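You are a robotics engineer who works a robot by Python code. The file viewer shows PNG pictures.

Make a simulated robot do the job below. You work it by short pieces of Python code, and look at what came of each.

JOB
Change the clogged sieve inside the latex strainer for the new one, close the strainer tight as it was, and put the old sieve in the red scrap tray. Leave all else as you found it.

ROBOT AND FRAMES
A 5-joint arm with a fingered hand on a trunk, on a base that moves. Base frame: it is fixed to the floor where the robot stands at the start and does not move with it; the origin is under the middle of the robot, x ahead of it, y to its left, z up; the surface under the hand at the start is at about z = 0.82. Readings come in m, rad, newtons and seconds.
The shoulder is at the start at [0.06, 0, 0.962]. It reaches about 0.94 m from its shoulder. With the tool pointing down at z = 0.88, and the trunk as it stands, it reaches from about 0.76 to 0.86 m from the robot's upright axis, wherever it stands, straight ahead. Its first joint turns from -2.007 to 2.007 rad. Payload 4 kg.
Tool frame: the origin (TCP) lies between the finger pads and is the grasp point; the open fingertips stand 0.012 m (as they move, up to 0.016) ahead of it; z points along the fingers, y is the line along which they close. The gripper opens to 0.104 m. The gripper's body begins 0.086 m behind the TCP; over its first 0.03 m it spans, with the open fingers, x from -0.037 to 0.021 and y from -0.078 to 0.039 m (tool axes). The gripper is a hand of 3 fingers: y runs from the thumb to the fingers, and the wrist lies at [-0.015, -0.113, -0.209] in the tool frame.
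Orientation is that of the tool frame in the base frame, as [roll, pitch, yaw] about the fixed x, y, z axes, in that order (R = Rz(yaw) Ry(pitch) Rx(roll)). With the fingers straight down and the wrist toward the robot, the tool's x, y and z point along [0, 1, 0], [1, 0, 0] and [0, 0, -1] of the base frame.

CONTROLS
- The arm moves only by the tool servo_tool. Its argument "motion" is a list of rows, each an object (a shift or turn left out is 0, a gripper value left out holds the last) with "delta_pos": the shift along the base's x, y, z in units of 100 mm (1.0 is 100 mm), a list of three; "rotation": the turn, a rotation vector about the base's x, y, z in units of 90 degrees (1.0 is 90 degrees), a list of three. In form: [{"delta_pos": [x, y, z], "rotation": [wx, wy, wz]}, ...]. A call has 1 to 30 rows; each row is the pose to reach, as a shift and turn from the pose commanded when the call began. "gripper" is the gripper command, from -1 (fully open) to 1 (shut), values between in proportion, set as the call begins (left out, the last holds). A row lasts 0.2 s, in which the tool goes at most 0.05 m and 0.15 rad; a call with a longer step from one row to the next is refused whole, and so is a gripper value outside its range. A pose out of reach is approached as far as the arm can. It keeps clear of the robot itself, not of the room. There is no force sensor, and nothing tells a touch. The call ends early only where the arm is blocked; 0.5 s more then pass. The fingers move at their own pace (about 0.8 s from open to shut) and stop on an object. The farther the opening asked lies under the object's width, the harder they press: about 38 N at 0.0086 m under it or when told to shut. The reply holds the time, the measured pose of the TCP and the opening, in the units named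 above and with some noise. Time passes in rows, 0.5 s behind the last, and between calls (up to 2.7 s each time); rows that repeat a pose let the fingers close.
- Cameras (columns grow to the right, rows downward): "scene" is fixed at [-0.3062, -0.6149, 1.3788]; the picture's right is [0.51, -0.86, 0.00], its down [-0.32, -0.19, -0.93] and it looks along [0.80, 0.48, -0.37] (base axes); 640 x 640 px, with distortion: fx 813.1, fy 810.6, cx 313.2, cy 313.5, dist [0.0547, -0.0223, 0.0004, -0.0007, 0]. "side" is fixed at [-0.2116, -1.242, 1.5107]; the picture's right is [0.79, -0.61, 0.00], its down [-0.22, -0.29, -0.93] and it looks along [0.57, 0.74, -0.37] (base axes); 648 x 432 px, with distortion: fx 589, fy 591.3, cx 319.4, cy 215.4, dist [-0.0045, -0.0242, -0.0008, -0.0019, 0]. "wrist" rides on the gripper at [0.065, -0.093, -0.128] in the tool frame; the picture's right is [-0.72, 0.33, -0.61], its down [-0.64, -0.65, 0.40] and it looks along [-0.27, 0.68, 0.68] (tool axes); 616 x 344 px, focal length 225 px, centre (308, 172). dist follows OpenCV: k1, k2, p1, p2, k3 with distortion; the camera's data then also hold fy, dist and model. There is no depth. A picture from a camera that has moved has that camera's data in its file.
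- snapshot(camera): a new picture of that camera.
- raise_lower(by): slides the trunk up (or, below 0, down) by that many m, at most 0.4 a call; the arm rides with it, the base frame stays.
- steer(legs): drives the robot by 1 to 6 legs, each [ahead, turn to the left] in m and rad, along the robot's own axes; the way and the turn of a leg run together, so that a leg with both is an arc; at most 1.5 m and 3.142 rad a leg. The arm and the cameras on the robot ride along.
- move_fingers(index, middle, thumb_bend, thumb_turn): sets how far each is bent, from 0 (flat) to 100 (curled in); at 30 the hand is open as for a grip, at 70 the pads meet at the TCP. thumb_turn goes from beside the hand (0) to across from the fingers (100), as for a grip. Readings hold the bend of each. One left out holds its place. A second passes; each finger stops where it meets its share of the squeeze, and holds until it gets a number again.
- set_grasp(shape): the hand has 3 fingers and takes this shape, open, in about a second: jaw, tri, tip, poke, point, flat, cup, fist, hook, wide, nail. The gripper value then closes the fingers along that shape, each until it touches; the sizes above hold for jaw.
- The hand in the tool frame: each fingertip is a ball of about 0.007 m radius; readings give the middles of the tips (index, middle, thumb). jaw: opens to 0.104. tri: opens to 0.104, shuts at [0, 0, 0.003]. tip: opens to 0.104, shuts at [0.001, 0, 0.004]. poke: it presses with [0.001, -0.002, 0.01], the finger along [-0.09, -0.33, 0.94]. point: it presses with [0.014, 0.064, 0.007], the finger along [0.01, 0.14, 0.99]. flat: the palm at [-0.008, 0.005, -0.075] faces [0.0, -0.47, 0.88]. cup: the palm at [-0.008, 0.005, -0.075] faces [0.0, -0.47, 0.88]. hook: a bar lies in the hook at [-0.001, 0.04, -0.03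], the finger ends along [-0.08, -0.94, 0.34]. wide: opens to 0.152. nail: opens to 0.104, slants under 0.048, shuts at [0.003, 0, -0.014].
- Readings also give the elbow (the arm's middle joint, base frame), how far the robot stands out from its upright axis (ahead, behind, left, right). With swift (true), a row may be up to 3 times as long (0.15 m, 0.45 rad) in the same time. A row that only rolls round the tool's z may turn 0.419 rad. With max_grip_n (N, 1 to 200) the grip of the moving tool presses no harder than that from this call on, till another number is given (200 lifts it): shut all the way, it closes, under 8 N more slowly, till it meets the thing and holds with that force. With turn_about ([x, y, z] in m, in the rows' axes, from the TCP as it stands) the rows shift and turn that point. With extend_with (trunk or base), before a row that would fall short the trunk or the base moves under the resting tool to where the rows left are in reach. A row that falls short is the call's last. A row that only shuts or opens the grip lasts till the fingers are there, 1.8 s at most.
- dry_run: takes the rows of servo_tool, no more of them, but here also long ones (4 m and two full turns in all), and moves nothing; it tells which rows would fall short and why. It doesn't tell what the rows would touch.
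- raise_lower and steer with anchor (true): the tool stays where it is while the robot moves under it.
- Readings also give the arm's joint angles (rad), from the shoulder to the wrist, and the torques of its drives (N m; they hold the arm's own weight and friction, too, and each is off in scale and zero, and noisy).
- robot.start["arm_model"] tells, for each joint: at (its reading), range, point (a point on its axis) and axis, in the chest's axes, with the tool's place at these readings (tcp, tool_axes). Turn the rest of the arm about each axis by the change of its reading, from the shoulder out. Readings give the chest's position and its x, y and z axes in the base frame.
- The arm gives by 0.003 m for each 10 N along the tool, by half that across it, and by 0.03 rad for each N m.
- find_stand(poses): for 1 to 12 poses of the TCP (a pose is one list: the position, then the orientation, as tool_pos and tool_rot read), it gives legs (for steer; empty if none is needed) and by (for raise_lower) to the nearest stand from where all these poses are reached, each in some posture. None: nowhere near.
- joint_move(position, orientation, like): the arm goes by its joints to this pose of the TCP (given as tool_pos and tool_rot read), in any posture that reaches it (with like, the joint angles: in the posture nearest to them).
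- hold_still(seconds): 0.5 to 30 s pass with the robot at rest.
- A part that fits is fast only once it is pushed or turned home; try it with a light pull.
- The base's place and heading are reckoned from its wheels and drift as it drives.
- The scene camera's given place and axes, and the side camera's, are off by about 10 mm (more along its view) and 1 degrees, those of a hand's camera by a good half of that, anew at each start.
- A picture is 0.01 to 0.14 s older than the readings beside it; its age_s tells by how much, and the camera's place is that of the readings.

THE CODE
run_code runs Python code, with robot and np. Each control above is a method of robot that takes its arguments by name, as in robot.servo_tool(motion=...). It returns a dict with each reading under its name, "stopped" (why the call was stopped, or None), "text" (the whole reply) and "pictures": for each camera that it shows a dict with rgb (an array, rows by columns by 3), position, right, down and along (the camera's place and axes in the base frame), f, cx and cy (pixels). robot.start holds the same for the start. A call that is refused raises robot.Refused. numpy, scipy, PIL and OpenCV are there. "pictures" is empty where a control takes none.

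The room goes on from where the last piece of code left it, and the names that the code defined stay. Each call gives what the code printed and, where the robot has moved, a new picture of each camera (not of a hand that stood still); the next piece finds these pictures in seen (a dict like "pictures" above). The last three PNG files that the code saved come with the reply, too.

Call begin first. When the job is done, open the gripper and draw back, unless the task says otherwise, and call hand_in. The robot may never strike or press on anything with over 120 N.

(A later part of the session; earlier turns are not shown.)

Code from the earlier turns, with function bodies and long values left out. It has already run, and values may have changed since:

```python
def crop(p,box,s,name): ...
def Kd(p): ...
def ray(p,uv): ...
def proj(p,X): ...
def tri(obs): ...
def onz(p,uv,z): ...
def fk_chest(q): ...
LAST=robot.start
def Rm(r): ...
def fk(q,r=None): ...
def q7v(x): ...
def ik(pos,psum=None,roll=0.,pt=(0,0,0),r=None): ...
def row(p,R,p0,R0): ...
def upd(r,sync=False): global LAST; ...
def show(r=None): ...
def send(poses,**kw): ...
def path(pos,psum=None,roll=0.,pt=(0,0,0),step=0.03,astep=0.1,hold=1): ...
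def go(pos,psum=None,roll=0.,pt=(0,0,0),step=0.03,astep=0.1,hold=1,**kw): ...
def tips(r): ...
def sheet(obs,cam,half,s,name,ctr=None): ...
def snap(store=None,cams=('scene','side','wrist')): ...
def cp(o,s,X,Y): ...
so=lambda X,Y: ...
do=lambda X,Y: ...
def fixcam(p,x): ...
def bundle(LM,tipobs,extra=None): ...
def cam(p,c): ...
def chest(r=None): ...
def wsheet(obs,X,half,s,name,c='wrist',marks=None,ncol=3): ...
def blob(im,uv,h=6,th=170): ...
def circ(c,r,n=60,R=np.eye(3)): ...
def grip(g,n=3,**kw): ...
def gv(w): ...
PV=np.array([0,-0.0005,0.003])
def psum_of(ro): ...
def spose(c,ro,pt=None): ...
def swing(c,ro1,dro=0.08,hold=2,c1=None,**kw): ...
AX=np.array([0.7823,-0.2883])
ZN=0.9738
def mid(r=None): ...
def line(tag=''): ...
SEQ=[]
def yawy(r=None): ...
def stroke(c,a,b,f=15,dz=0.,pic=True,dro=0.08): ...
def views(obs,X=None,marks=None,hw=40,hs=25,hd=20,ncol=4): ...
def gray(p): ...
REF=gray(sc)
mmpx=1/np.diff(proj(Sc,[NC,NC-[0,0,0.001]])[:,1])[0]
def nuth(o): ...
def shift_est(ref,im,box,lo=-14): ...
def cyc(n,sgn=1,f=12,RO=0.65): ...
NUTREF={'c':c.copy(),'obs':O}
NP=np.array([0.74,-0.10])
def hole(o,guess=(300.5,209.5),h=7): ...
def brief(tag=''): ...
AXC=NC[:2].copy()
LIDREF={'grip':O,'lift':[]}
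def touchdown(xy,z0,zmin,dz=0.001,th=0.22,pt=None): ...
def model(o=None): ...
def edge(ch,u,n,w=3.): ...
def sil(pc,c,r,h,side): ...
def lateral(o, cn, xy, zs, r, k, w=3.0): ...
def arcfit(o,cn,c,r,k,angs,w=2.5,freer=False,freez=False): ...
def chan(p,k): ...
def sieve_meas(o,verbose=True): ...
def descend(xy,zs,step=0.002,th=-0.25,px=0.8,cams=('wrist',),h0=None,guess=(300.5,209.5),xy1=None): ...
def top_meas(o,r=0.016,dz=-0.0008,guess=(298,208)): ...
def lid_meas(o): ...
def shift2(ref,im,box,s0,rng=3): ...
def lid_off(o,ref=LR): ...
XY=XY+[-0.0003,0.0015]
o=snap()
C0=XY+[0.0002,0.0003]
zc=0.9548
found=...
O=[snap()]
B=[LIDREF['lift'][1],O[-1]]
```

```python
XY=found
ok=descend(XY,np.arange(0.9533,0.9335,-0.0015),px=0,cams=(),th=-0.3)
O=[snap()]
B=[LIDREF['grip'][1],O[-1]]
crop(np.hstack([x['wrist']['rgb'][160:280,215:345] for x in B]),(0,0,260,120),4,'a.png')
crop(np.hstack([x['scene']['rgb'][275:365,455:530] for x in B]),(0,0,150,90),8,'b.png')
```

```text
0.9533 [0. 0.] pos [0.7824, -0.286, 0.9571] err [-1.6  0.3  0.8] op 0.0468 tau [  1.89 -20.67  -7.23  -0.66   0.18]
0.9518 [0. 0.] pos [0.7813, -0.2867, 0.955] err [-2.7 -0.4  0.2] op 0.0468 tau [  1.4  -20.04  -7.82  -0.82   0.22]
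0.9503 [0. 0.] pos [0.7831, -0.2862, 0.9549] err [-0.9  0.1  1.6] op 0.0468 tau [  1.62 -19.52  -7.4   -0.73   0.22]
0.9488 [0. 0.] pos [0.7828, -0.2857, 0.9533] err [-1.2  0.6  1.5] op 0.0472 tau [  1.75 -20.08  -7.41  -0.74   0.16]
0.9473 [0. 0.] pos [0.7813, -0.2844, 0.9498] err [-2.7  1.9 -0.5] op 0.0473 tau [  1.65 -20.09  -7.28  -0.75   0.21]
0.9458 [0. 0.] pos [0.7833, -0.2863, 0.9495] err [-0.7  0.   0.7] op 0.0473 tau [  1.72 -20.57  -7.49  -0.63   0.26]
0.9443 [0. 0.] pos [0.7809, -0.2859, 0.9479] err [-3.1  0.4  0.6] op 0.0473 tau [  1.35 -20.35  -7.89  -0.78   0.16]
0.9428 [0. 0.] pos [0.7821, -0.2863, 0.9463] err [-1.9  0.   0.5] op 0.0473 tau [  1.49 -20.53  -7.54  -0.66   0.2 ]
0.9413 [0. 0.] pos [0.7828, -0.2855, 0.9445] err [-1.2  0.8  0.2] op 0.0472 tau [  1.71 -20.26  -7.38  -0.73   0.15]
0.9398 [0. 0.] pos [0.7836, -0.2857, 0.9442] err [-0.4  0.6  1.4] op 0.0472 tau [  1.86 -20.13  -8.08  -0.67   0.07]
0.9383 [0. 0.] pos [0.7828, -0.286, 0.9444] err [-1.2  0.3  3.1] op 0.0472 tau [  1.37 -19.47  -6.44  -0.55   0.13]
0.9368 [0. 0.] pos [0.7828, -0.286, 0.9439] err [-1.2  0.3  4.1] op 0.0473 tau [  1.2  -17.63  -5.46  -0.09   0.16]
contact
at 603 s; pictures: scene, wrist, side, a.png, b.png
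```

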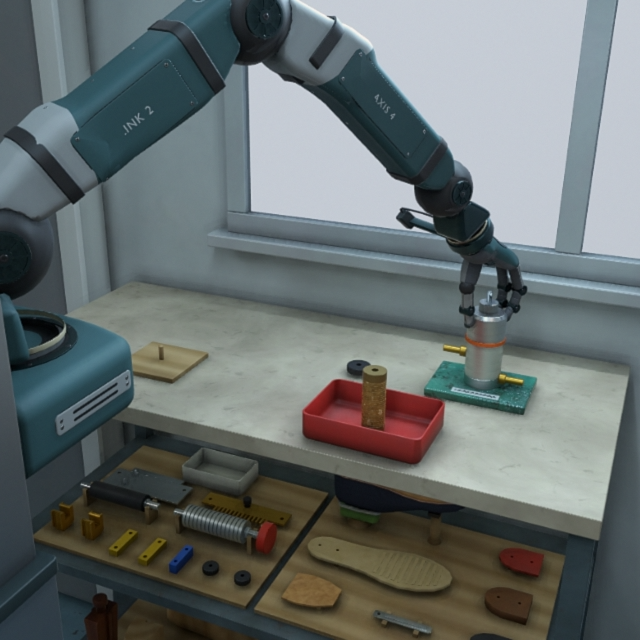

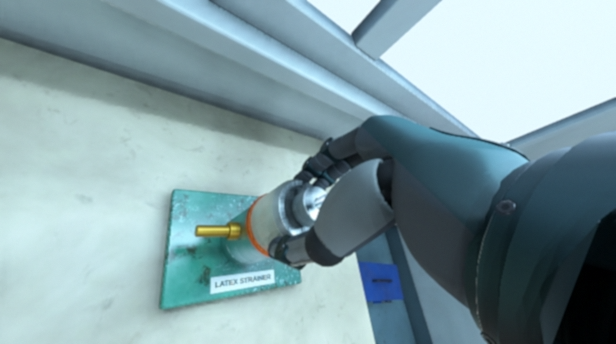

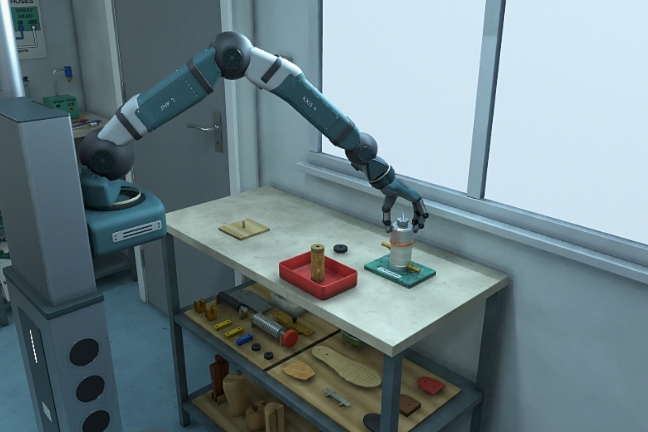

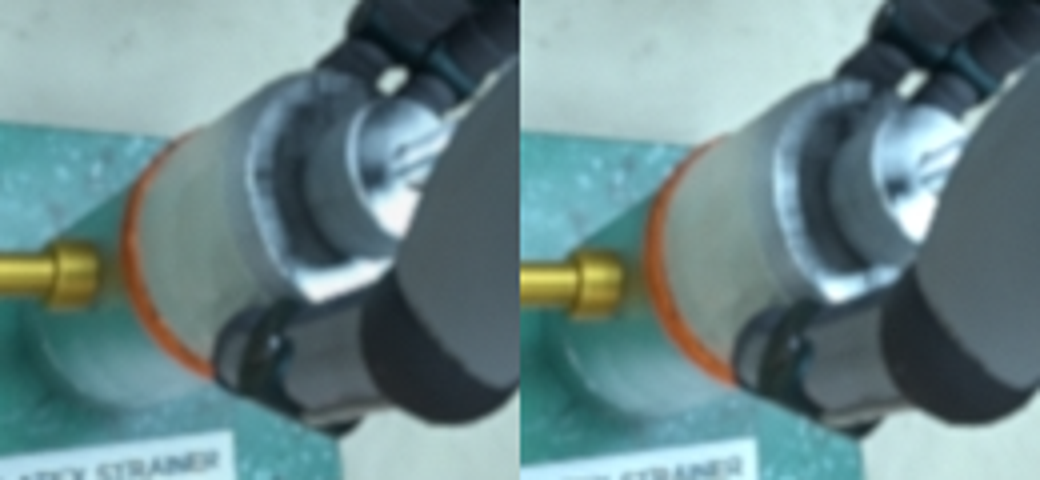

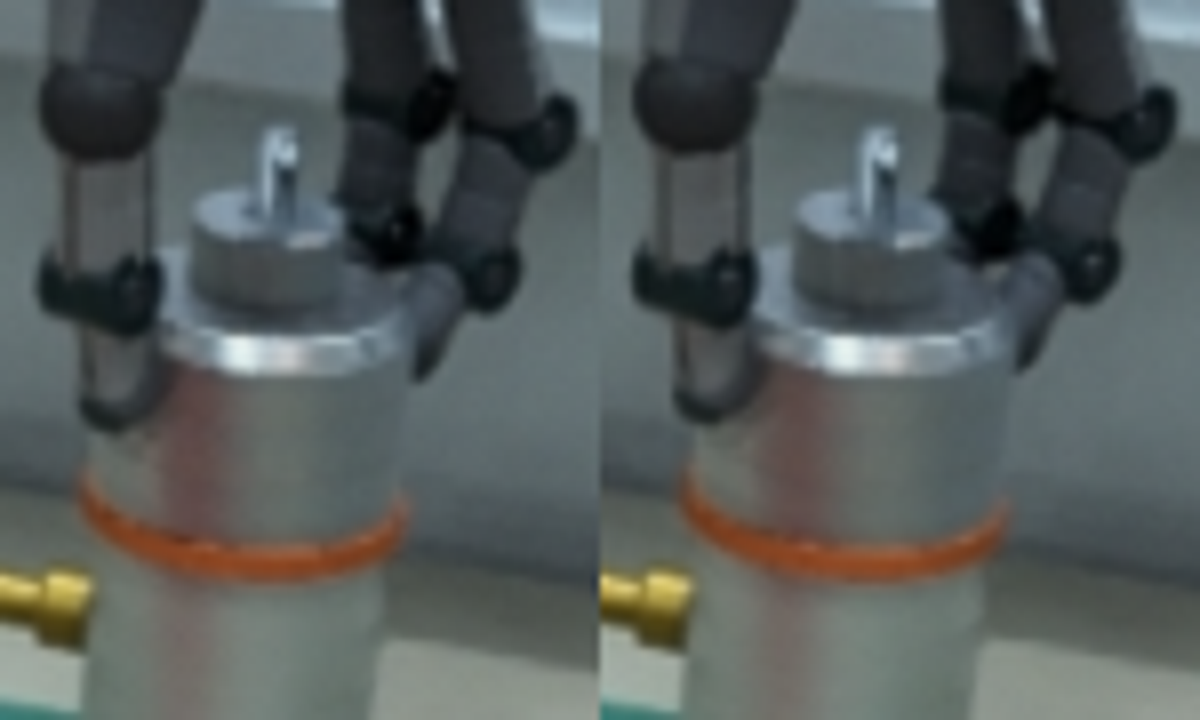

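```python
go((*XY,0.939),pt=PV,hold=1);grip(gv(0.062),3);grip(gv(0.078),3)
go((*XY,1.0),pt=PV,step=0.01,hold=0);go((*AXC,1.035),pt=PV,hold=1);o=snap();LIDREF['seated']=o
crop(np.hstack([x['scene']['rgb'][280:365,455:530] for x in (NUTREF['above'],o)]),(0,0,150,85),8,'b.png')
print('lid shift px',shift2(gray(NUTREF['above']['scene']),gray(o['scene']),(468,303,508,326),(0,0)))
grip(gv(0.052),2);go((*NP,1.03),pt=PV,hold=0);go((*NP,0.87),pt=PV,hold=0);go((*NP,0.8295),pt=PV,step=0.006,hold=3);brief();O=[snap()];print(hole(O[-1]),hole(NUTREF['down']))
crop(np.hstack([x['wrist']['rgb'][160:270,245:345] for x in (NUTREF['down'],O[-1])]),(0,0,200,110),5,'a.png')
```

```text
lid shift px (array([-0.1272,  0.2776]), np.float64(0.31290127522917927))
 pos [0.7388, -0.1007, 0.8343] err [-1.7 -0.6  1.8] op 0.0524 tau [  1.39 -17.99  -4.58  -0.52   0.17]
[299.4403 209.7073] [300.1975 209.755 ]
at 615 s; pictures: scene, wrist, side, b.png, a.png
```

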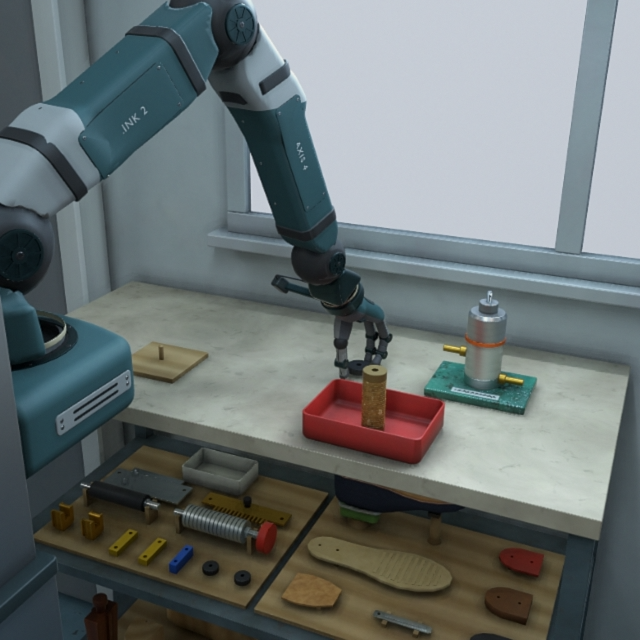

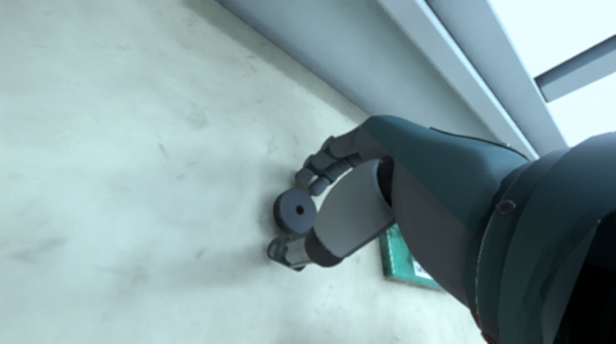

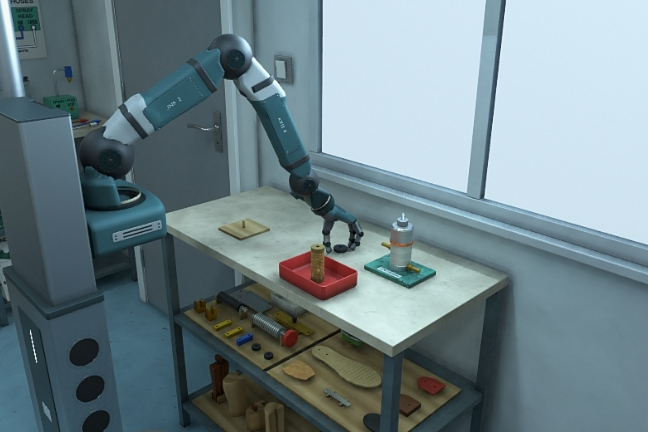

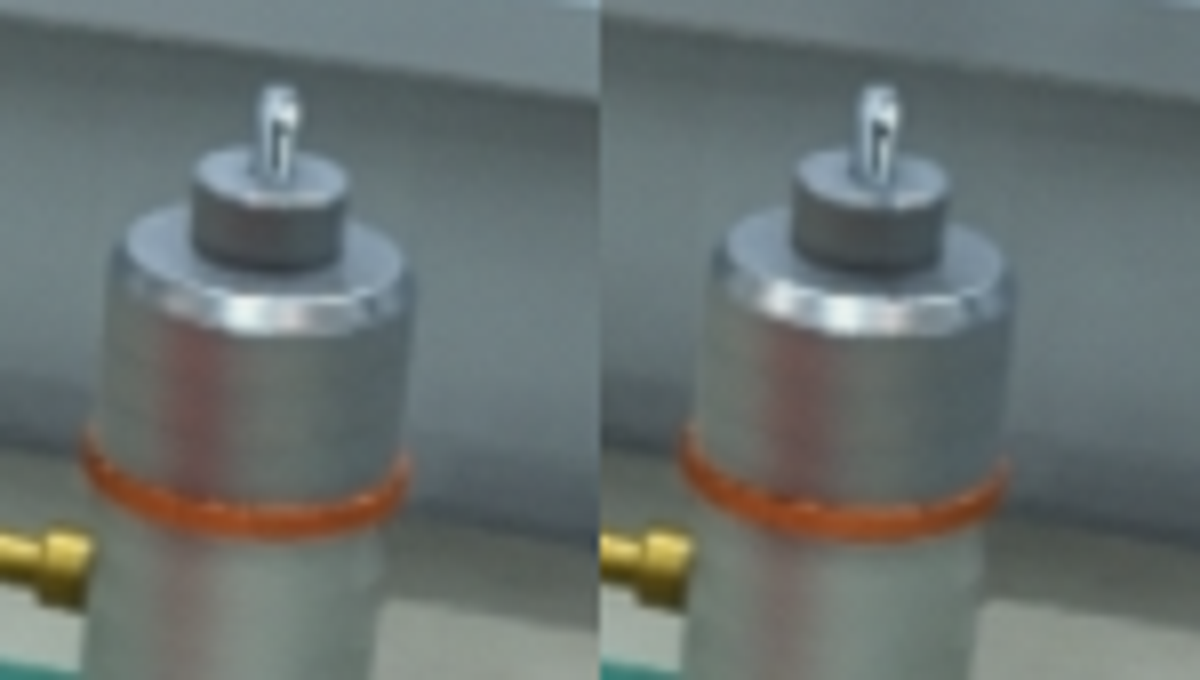

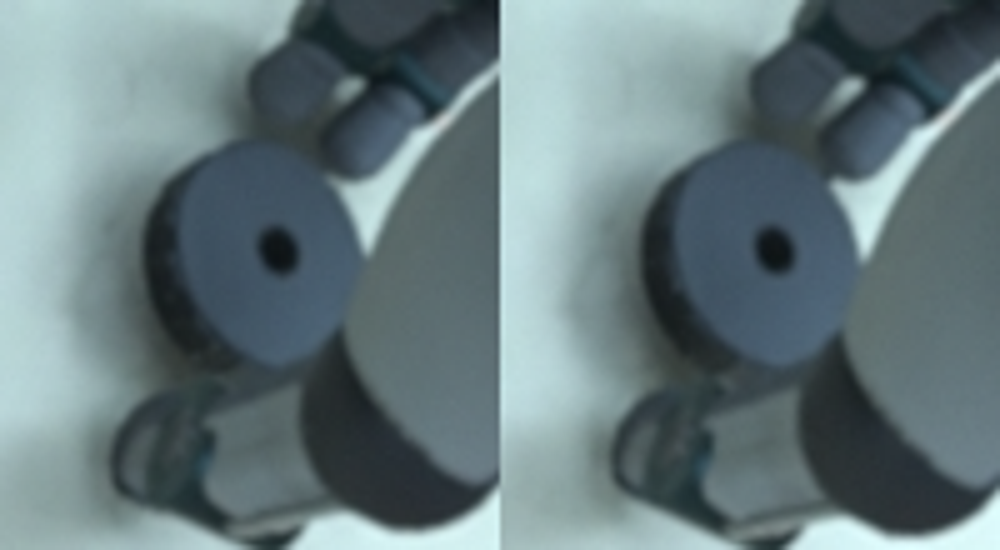

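```python
go((*NP,0.8285),pt=PV,hold=2);brief();grip(gv(0.044),3);grip(1,6,max_grip_n=8);brief();O=[snap()];print(hole(O[-1]),LAST['fingertips'])
go((*NP,0.86),pt=PV,step=0.006,hold=1);snap(O);print(hole(O[-1]))
go((*NP,1.03),pt=PV,step=0.02,hold=0);go((*AXC,1.03),pt=PV,step=0.02,hold=1);go((*AXC,1.001),pt=PV,step=0.006,hold=3);brief();snap(O);print(hole(O[-1]))
B=[NUTREF['lift'][0],NUTREF['lift'][1],O[-1]]
crop(np.hstack([x['wrist']['rgb'][170:270,235:335] for x in B]),(0,0,300,100),5,'a.png')
crop(np.hstack([x['scene']['rgb'][260:325,460:520] for x in B]),(0,0,180,65),8,'b.png')
crop(np.hstack([x['side']['rgb'][190:235,380:425] for x in B]),(0,0,135,45),11,'c.png')
```

```text
pos [0.7396, -0.0992, 0.8322] err [-0.9  0.9  0.7] op 0.0524 tau [  1.44 -17.76  -4.36  -0.49   0.19]
 pos [0.7396, -0.0993, 0.8321] err [-0.9  0.8  0.6] op 0.0311 tau [  1.31 -17.95  -4.4   -0.49   0.15]
[300.2129 209.3571] [[0.0095, 0.0204, 0.004], [-0.0086, 0.0225, 0.0041], [0.0005, -0.0239, 0.0032]]
[299.7945 209.0686]
 pos [0.7813, -0.2867, 1.0045] err [-1.1  1.   0.5] op 0.0303 tau [  1.49 -19.2   -6.92  -0.54   0.15]
[300.5978 209.6457]
at 627 s; pictures: scene, wrist, side, a.png, b.png, c.png
```

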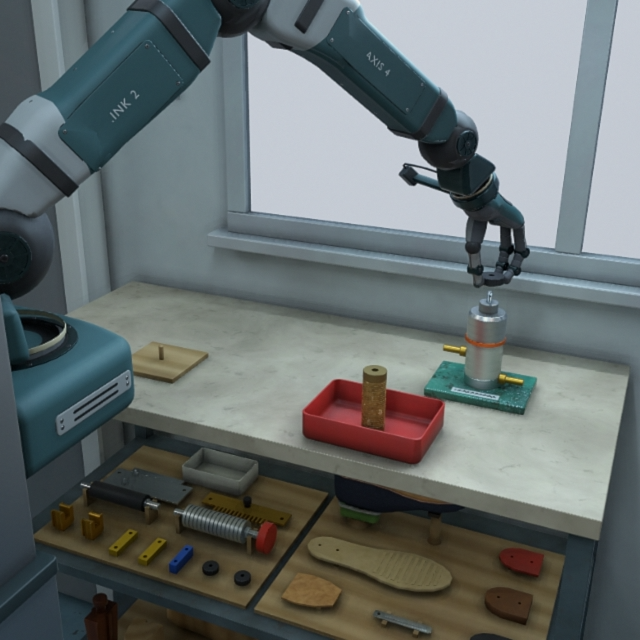

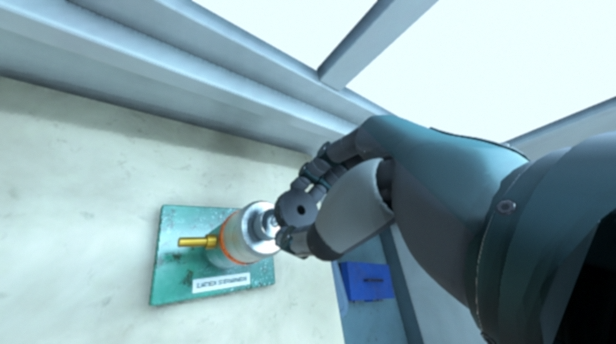

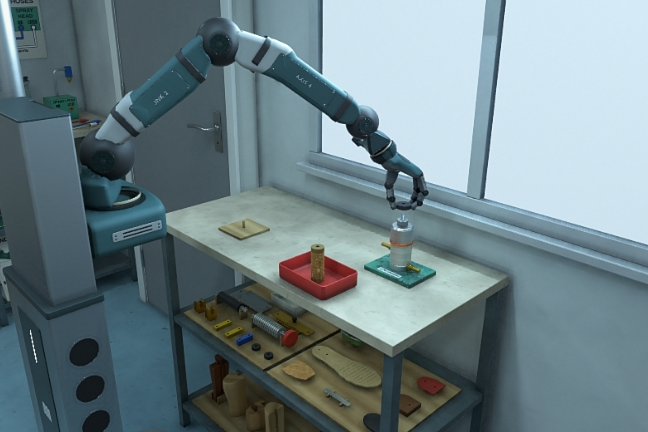

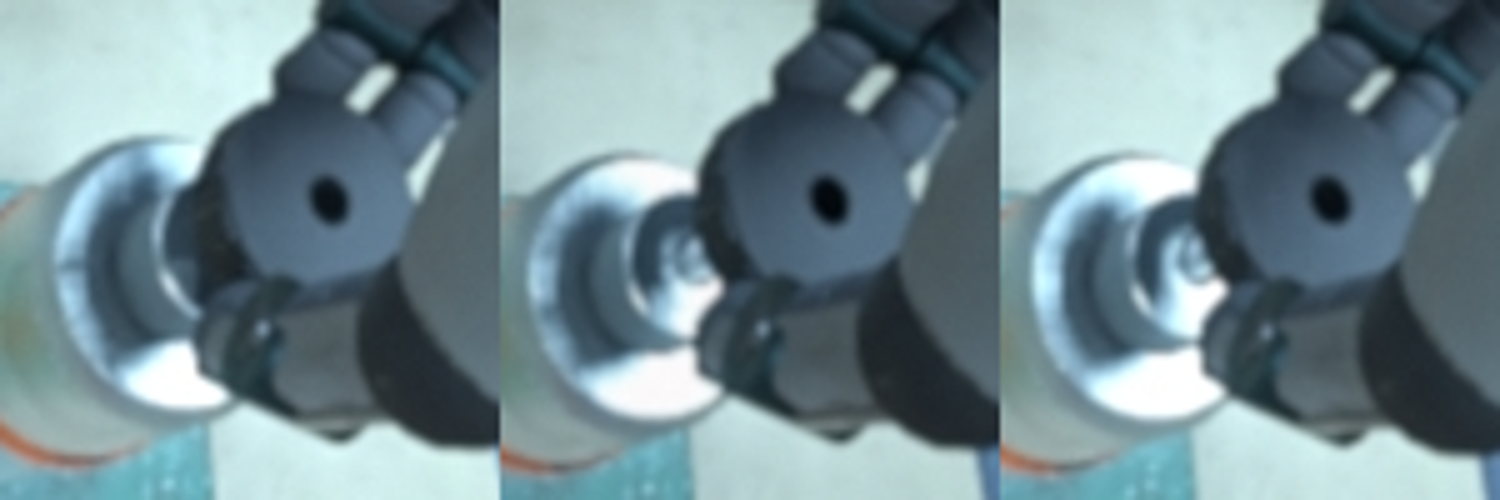

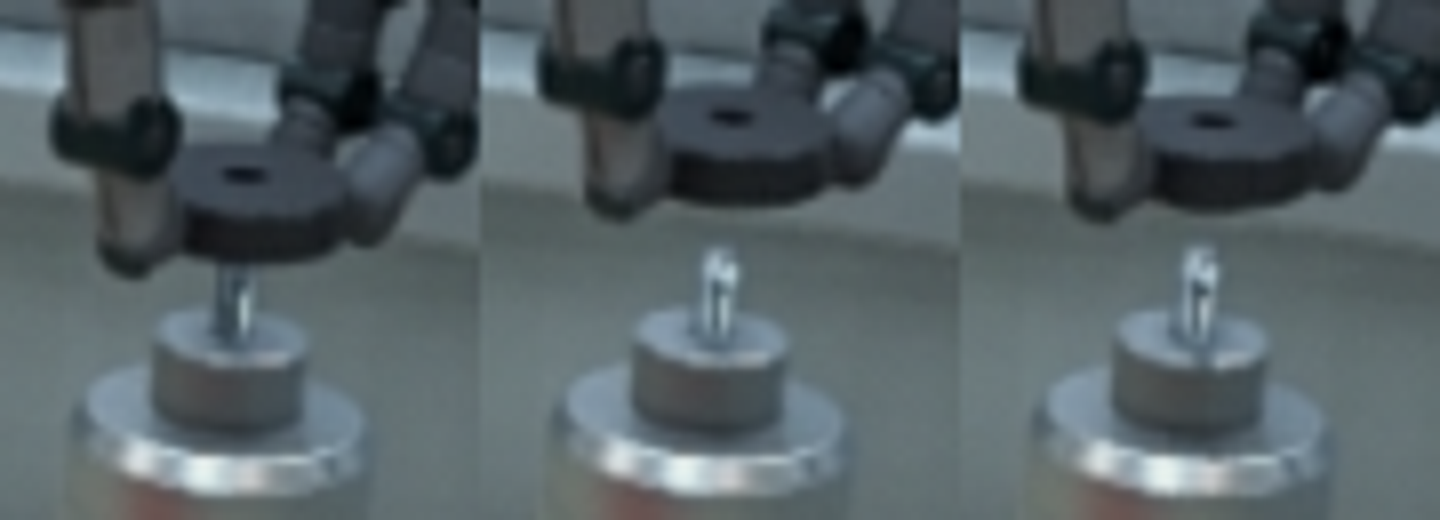

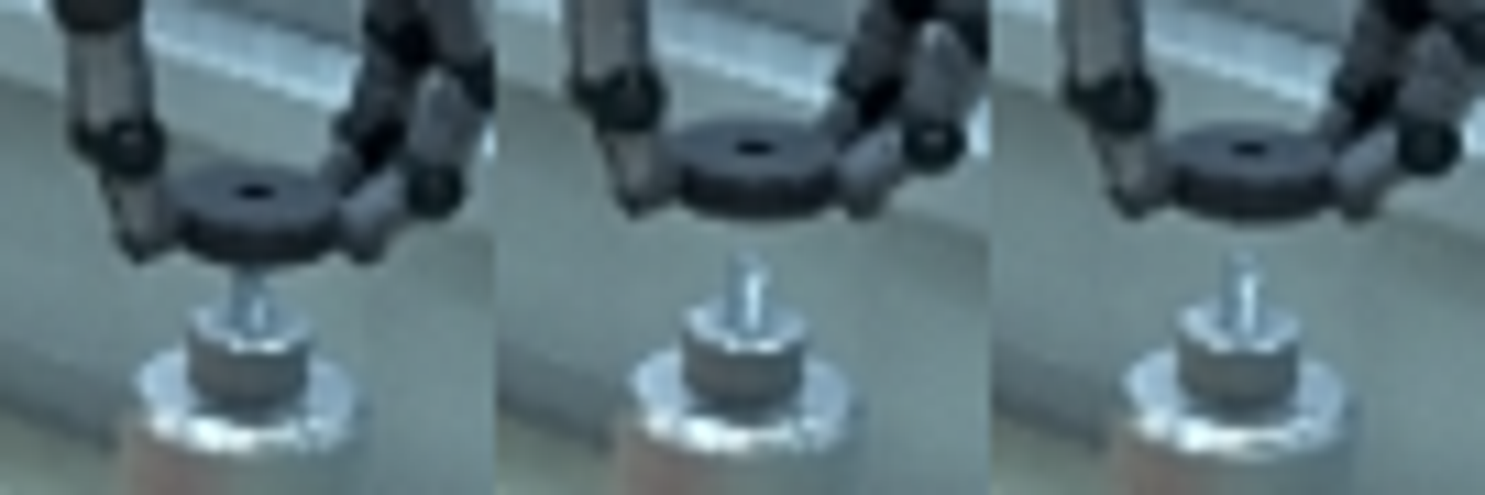

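```python
NR=NUTREF['obs'][1]
def nut_off(o,ref=NR):
    z0=0.9785+0.0052;dz=o['r']['tool_pos'][2]-ref['r']['tool_pos'][2];A=[];y=[]
    for cn,hx,hy0,hy1,wt in (('scene',6,3,3,1),('side',4,2,2,.5)):
        pc=cam(o[cn],cn);u0,u1=proj(pc,[[*AX,z0],[*AX,z0+dz]]);k=np.round(u0).astype(int)
        s,e=shift2(gray(ref[cn]),gray(o[cn]),(k[0]-hx,k[1]-hy0+1,k[0]+hx+1,k[1]+hy1+1),u1-u0)
        o_,v=ray(pc,u0+s);l=np.array([v[1],-v[0]]);l/=np.linalg.norm(l);A.append(l*wt);y.append((o_[:2]-AX)@l*1e3*wt);print(cn,round(e,2),round(y[-1]/wt,2),end='; ')
        if cn=='scene':
            t=np.linalg.norm(AX-o_[:2])/np.linalg.norm(v[:2]);zz=o_[2]+t*v[2]
    g=arcfit(o,'wrist',[*AX,0.908],0.03,'orange',np.arange(-55,56,5),w=1.5)
    h=hole(o);pc=cam(o['wrist'],'wrist');tp=onz(pc,h,zz);l=np.array([0.894,0.446]);lat=(tp[:2]-g[0][:2])@l*1e3
    A.append(l);y.append(lat);d=np.linalg.lstsq(np.array(A),np.array(y),rcond=None)[0]
    print('gasket',((g[0][:2]-AX)*1e3).round(2),'hole',h.round(2),((tp[:2]-AX)*1e3).round(2),'lat',round(lat,2),'top z',round(zz,4),'=>',d.round(2));return d/1e3
for o in [NUTREF['obs'][2]]+NUTREF['lift'][:2]+O[-1:]: d=nut_off(o)
```

```text
scene 0.16 -0.06; side 0.24 -0.45; gasket [-0.37 -0.02] hole [300.39 209.59] [ 0.01 -2.11] lat -0.59 top z 0.9867 => [-0.62 -0.1 ]
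scene 0.19 -0.4; side 0.21 -0.82; gasket [-0.19  0.48] hole [300.37 209.63] [-0.09 -1.61] lat -0.84 top z 0.9949 => [-1.01  0.13]
scene 0.18 -0.15; side 0.3 -0.47; gasket [-0.98 -0.38] hole [300.4 209.6] [-1.1  -2.77] lat -1.18 top z 1.0062 => [-1.18 -0.24]
scene 0.36 0.13; side 0.44 -0.18; gasket [-0.65  1.11] hole [300.6  209.65] [-0.45 -0.91] lat -0.73 top z 1.0057 => [-0.64 -0.33]
at 627 s; pictures: none, as the robot has not moved
```

```python
XY=AXC+[0.0006,0.0003]
for z in np.arange(0.997,0.975,-0.0015):
    ok=descend(XY,[z],px=0,cams=(),th=-0.3);O=[snap()];d=nut_off(O[-1])
    if not ok: break
    if z>0.992: XY=XY-0.5*d
B=[NR,O[-1]]
crop(np.hstack([x['wrist']['rgb'][170:270,235:335] for x in B]),(0,0,200,100),5,'a.png')
crop(np.hstack([x['scene']['rgb'][260:325,460:520] for x in B]),(0,0,120,65),8,'b.png')
```

```text
0.9970 [0. 0.] pos [0.7813, -0.2877, 1.0008] err [-1.7 -0.3  0.8] op 0.0306 tau [  1.7  -18.18  -7.73  -0.49   0.1 ]
scene 0.49 -0.15; side 0.5 -0.17; gasket [-1.08  0.64] hole [300.13 209.39] [-0.54 -1.09] lat -0.29 top z 1.0018 => [-0.33  0.04]
0.9955 [0. 0.] pos [0.7812, -0.2861, 1.0] err [-2.   1.4  1.5] op 0.0306 tau [  1.51 -18.86  -7.5   -0.59   0.17]
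scene 0.38 -0.09; side 0.54 0.08; gasket [-0.72  0.63] hole [300.14 209.39] [-0.02 -1.23] lat -0.2 top z 1.0007 => [-0.19 -0.01]
0.9940 [0. 0.] pos [0.7812, -0.2879, 0.9983] err [-2.1 -0.4  1.3] op 0.0306 tau [  0.93 -19.34  -6.98  -0.57   0.15]
scene 0.33 0.19; side 0.45 0.49; gasket [-0.62  0.88] hole [300.14 209.43] [ 0.13 -0.69] lat -0.03 top z 0.9986 => [ 0.11 -0.23]
0.9925 [0. 0.] pos [0.7819, -0.2872, 0.9974] err [-1.3  0.1  1.9] op 0.0306 tau [  1.33 -18.54  -7.67  -0.61   0.21]
scene 0.3 -0.23; side 0.27 -0.18; gasket [-0.97  0.28] hole [300.15 209.42] [-0.41 -0.94] lat -0.04 top z 0.9977 => [-0.14  0.19]
0.9910 [0. 0.] pos [0.7824, -0.2864, 0.9953] err [-0.9  1.   1.3] op 0.0306 tau [  1.84 -18.6   -7.47  -0.61   0.23]
scene 0.37 -0.15; side 0.4 0.01; gasket [-1.58 -0.27] hole [300.12 209.44] [-1.22 -1.8 ] lat -0.36 top z 0.9957 => [-0.36 -0.02]
0.9895 [0. 0.] pos [0.7818, -0.2875, 0.993] err [-1.5 -0.1  0.5] op 0.0306 tau [  1.7  -18.35  -7.29  -0.6    0.13]
scene 0.39 -0.25; side 0.35 -0.1; gasket [-1.24  0.5 ] hole [300.14 209.44] [-0.44 -1.07] lat 0.02 top z 0.9944 => [-0.07  0.21]
0.9880 [0. 0.] pos [0.7826, -0.287, 0.9928] err [-0.7  0.4  1.8] op 0.0306 tau [  1.58 -18.91  -7.27  -0.61   0.16]
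scene 0.27 -0.06; side 0.38 -0.01; gasket [-0.04  0.18] hole [300.13 209.41] [ 1.06 -0.97] lat 0.46 top z 0.9931 => [0.4  0.22]
0.9865 [0. 0.] pos [0.783, -0.2885, 0.9902] err [-0.3 -1.1  0.7] op 0.0306 tau [  1.71 -18.74  -6.9   -0.6    0.2 ]
scene 0.33 -0.16; side 0.5 0.41; gasket [-0.64  0.36] hole [300.11 209.42] [ 0.49 -1.07] lat 0.37 top z 0.9918 => [0.36 0.2 ]
0.9850 [0. 0.] pos [0.7824, -0.288, 0.9882] err [-0.9 -0.6  0.2] op 0.0306 tau [  1.7  -18.83  -6.85  -0.58   0.18]
scene 0.27 -0.19; side 0.52 0.26; gasket [-0.86  1.29] hole [300.12 209.4 ] [0.11 0.64] lat 0.57 top z 0.9904 => [0.5  0.31]
0.9835 [0. 0.] pos [0.7819, -0.2877, 0.9884] err [-1.4 -0.3  1.9] op 0.0306 tau [  1.61 -18.97  -6.84  -0.62   0.16]
scene 0.34 -0.18; side 0.4 0.6; gasket [ 1.4  -0.08] hole [300.11 209.41] [-0.19 -0.4 ] lat -1.57 top z 0.9888 => [-1.35 -0.51]
0.9820 [0. 0.] pos [0.7825, -0.2869, 0.9851] err [-0.8  0.5  0.1] op 0.0306 tau [  1.65 -19.12  -6.86  -0.6    0.15]
scene 0.3 0.2; side 0.42 0.55; gasket [0.64 0.03] hole [300.18 209.43] [-1.06 -1.71] lat -2.3 top z 0.9872 => [-1.9  -1.06]
0.9805 [0. 0.] pos [0.7825, -0.2868, 0.986] err [-0.8  0.6  2.5] op 0.0306 tau [  1.9  -19.15  -7.34  -0.59   0.15]
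scene 0.34 0.03; side 0.33 0.57; gasket [-1.35  0.46] hole [301.2  208.71] [ 0.79 -2.21] lat 0.72 top z 0.9861 => [0.75 0.15]
0.9790 [0. 0.] pos [0.7827, -0.2867, 0.9832] err [-0.6  0.7  1.2] op 0.0304 tau [  1.13 -18.95  -7.34  -0.56   0.21]
scene 0.1 0.24; side 0.15 0.55; gasket [-1.   -0.02] hole [301.93 208.52] [ 1.29 -4.19] lat 0.19 top z 0.9838 => [ 0.33 -0.19]
0.9775 [0. 0.] pos [0.7827, -0.2867, 0.983] err [-0.6  0.7  2.5] op 0.0305 tau [  1.41 -18.2   -6.58  -0.28   0.21]
contact
scene 0.11 0.34; side 0.16 0.56; gasket [-1.1  -0.03] hole [302.14 208.21] [ 1.41 -4.1 ] lat 0.42 top z 0.9839 => [ 0.57 -0.19]
at 635 s; pictures: scene, wrist, side, a.png, b.png
```

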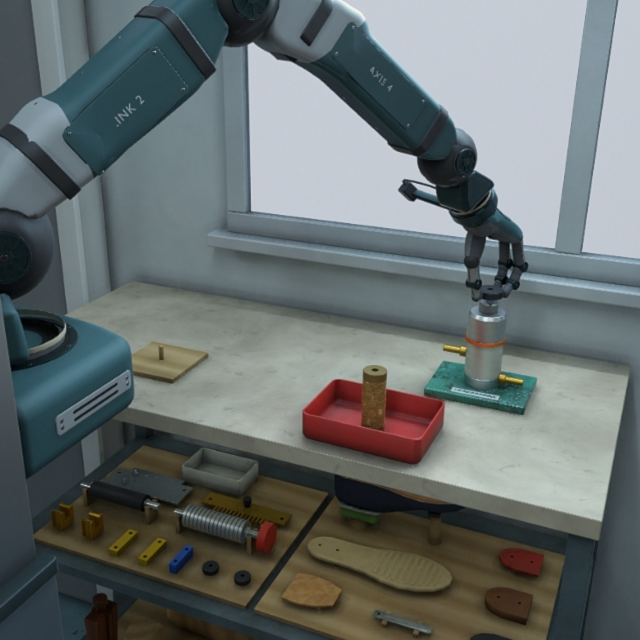

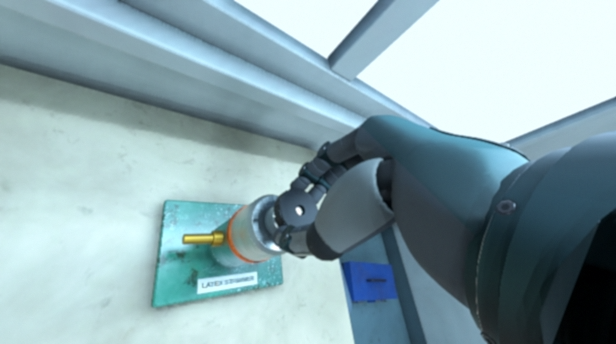

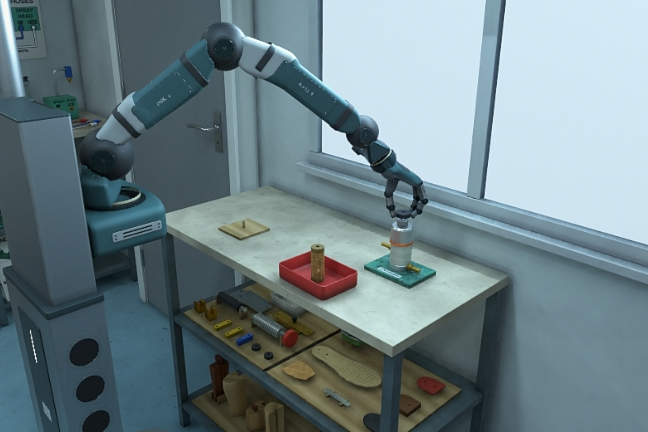

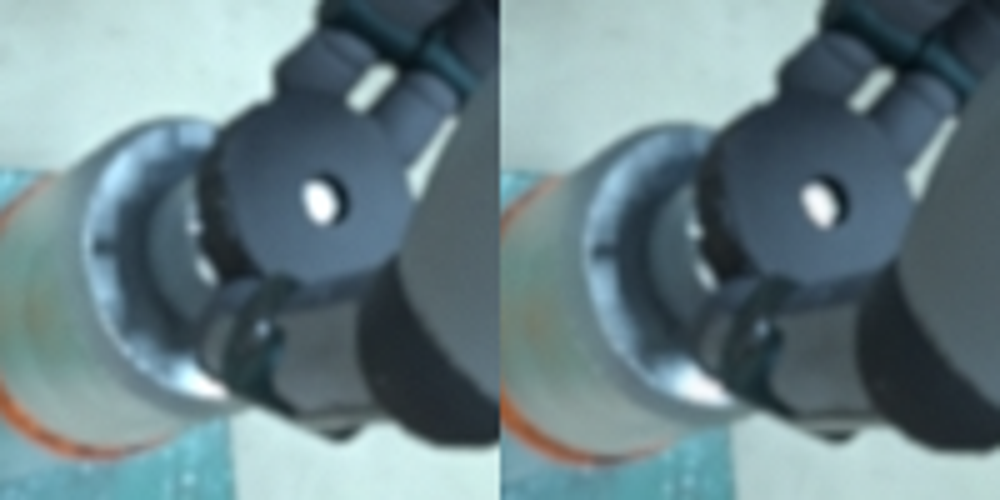

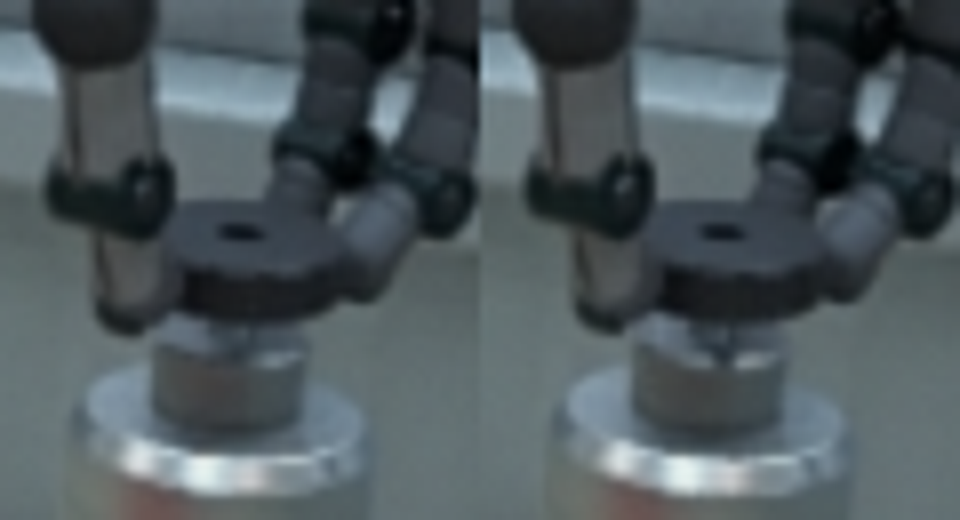

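```python
go((*XY,0.9785),pt=PV,hold=1);grip(gv(0.042),3);grip(gv(0.055),3)
go((*XY,1.025),pt=PV,step=0.01,hold=1)
upd(robot.set_grasp(shape='tip'));grip(gv(0.052),4)
NC=np.array([0.7824,-0.2874,ZN])
c=NC+[0,0,0.005]
go(c,pt=PV,step=0.01,hold=1)
# height of the nut from the picture, robust to the fingers' place
def nuth2(o): return round(-shift_est(REF,gray(o['scene']),(486,296,496,301))*mmpx,2)
print([(nuth(o),nuth2(o)) for o in SEQ[::4]])
SEQ2=[];TURN2=[]
def look(c):
    swing(c,0.6,dro=0.11,hold=1);snap(SEQ2);return nuth(SEQ2[-1])
def tight_stroke(h,a=-0.5,b=0.6,f=6,press=0.0008,dro=0.07):
    c=NC+[0,0,h/1000]
    swing(c,a,dro=0.11,hold=1);grip(1,5,max_grip_n=f);y0=yawy();op0=LAST['opening']
    swing(c-[0,0,press],b,dro=dro,hold=1);TURN2.append(y0-yawy());o=snap(None,('scene','wrist'))
    s='op %.4f %.4f mid %s tips %s tau %s'%(op0,LAST['opening'],((mid()-c)*1000).round(1),(np.array(LAST['fingertips'])[[0,2],0]*1000).round(1),np.array(LAST['joint torques'])[[0,1,3,5,6]])
    grip(gv(0.052),2);h=look(c)
    print('deg',np.degrees(sum(TURN2)).round(0),'h',h,s);return h,o
h=look(c);print('start h',h);HELD=[]
for k in range(3):
    h,o=tight_stroke(h,-0.4,0.4);HELD.append(o)
views(SEQ2)
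```

```text
[(np.float64(0.38), np.float64(0.88)), (np.float64(1.07), np.float64(1.38)), (np.float64(1.76), np.float64(2.07)), (np.float64(2.64), np.float64(3.08)), (np.float64(3.52), np.float64(3.77)), (np.float64(4.4), np.float64(4.9)), (np.float64(5.34), np.float64(5.71))]
start h 5.34
deg 38.0 h 5.15 op 0.0325 0.0326 mid [-0.7  1.   0.1] tips [0.  1.3] tau [  2.14 -17.6   -6.42  -0.23   0.13]
deg 77.0 h 5.02 op 0.0310 0.0315 mid [-1.6 -0.5 -1.9] tips [-0.1  0.2] tau [  1.42 -17.73  -6.44  -0.13   0.08]
deg 116.0 h 4.83 op 0.0317 0.0322 mid [-1.9 -0.1  0.3] tips [0.1 0.7] tau [  1.69 -17.91  -5.59  -0.13   0.12]
at 675 s; pictures: scene, wrist, side, a.png, b.png, c.png
```

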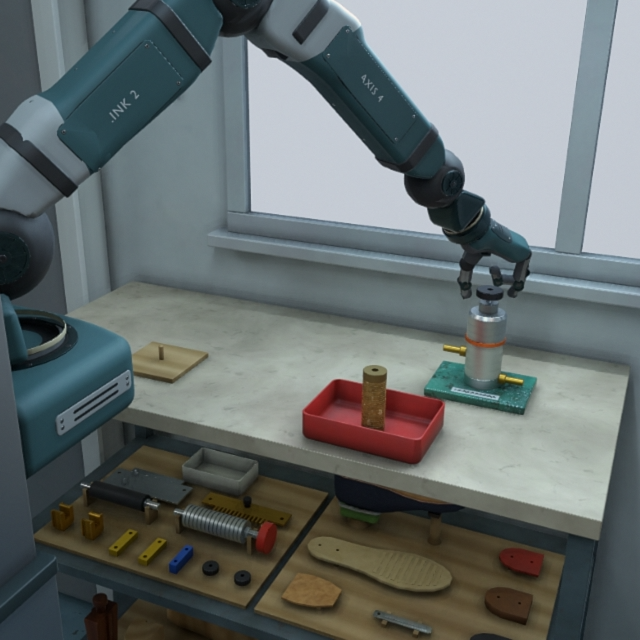

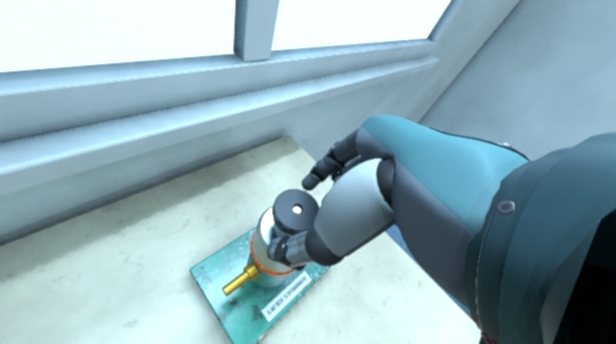

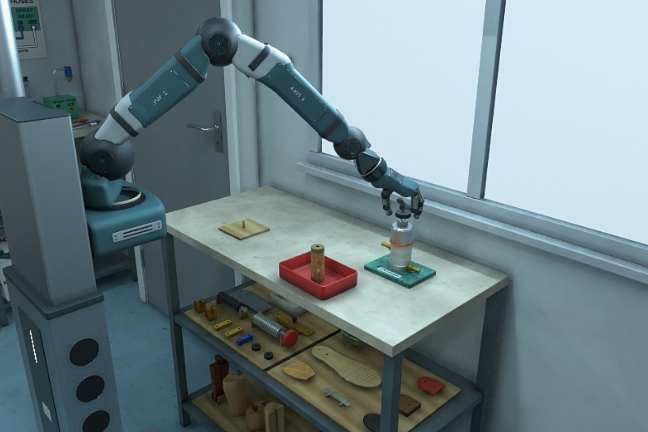

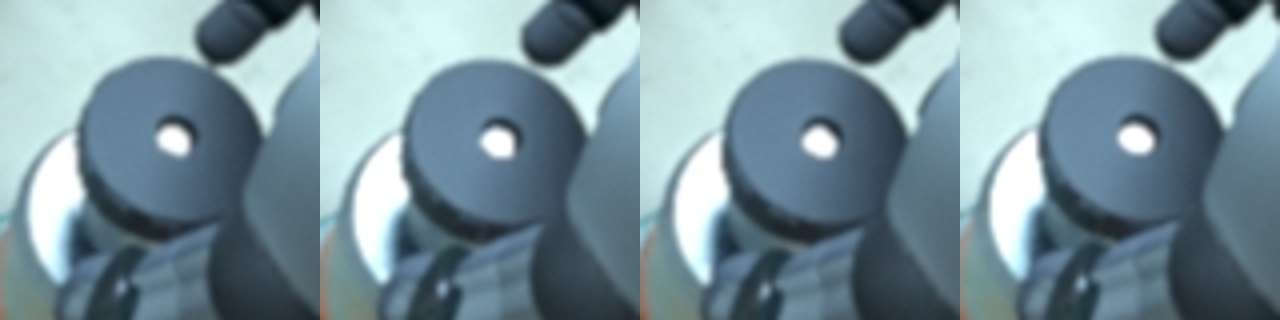

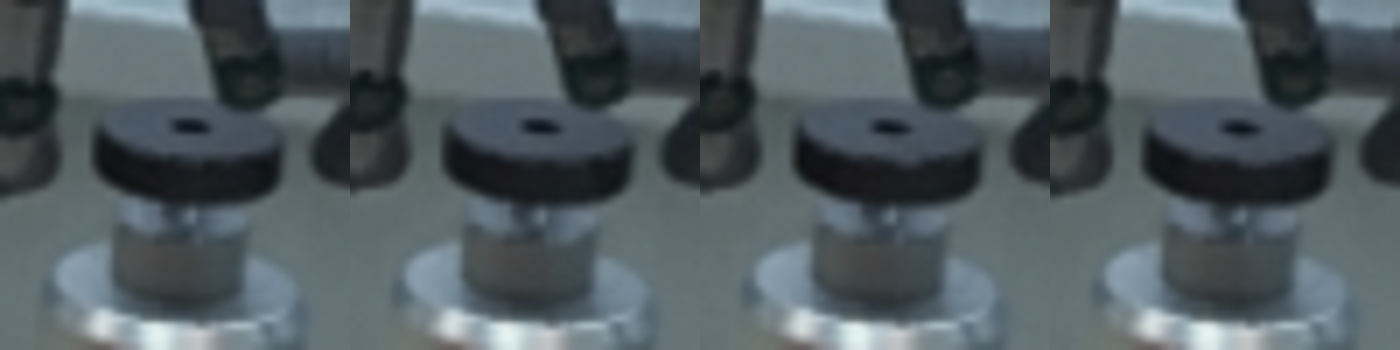

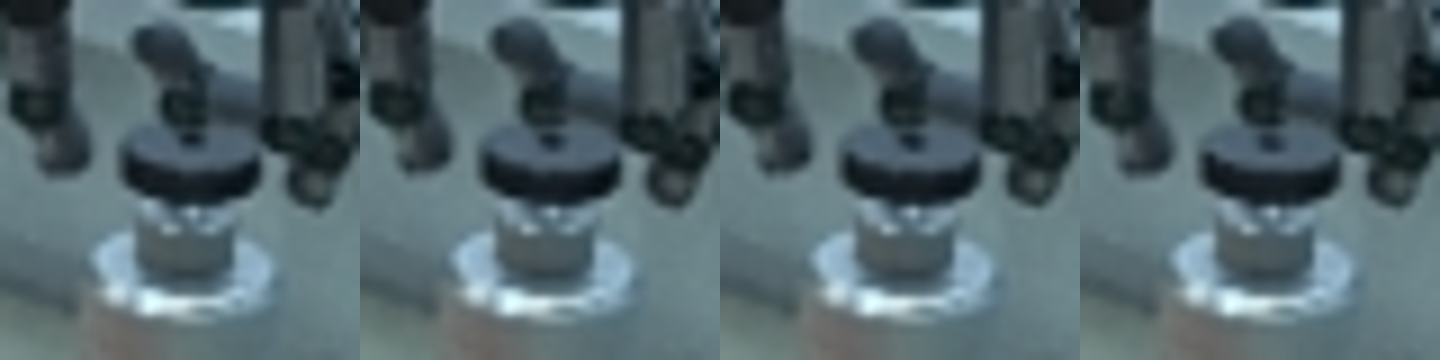

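```python
hs=[h]
for k in range(11):
    h,o=tight_stroke(h,-0.62,0.6,f=10,press=0.0003,dro=0.1);HELD.append(o);hs.append(h)
    if LAST['stopped'] or (len(hs)>3 and hs[-4]-hs[-1]<0.2): print('break');break
views(SEQ2[-8:])
```

```text
deg 174.0 h 4.46 op 0.0316 0.0311 mid [-1.1  0.   0.3] tips [-0.5  0.2] tau [  2.99 -18.27  -5.78   0.05  -0.02]
deg 232.0 h 4.4 op 0.0328 0.0314 mid [-1.2  0.2  0. ] tips [0.  0.1] tau [  1.39 -18.17  -5.5   -0.13   0.17]
deg 290.0 h 4.27 op 0.0320 0.0323 mid [-0.4  0.4  0.7] tips [-0.2  1.1] tau [  1.8  -18.06  -5.51  -0.29   0.08]
deg 348.0 h 4.08 op 0.0308 0.0308 mid [-1.3  1.   0.7] tips [0.4 1.1] tau [  1.73 -17.04  -5.24   0.02   0.21]
deg 406.0 h 3.83 op 0.0334 0.0325 mid [-1.8  0.2  0.9] tips [-0.6  0.5] tau [  1.5  -18.08  -5.38  -0.2    0.18]
deg 464.0 h 3.64 op 0.0320 0.0323 mid [-1.8  0.8 -0.1] tips [0.4 0.2] tau [  0.64 -18.3   -5.56  -0.3    0.18]
deg 523.0 h 3.26 op 0.0317 0.0315 mid [-0.6  0.1 -0.5] tips [0.  0.2] tau [  1.93 -18.11  -4.88  -0.06   0.07]
deg 580.0 h 3.08 op 0.0317 0.0316 mid [-0.5  1.   0.1] tips [0.2 1.2] tau [  0.89 -17.72  -5.48  -0.18   0.2 ]
deg 639.0 h 2.95 op 0.0314 0.0309 mid [0.4 1.7 0.3] tips [0.3 0.8] tau [  2.2  -17.48  -4.94   0.21   0.11]
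deg 696.0 h 2.76 op 0.0334 0.0310 mid [0.7 1.  0.7] tips [1.8 0.3] tau [  0.68 -18.22  -6.5   -0.32   0.15]
deg 755.0 h 2.51 op 0.0312 0.0312 mid [-0.2  0.5  0.7] tips [-0.4  1.3] tau [  2.93 -17.99  -5.39  -0.1    0.08]
at 786 s; pictures: scene, wrist, side, a.png, b.png, c.png
```

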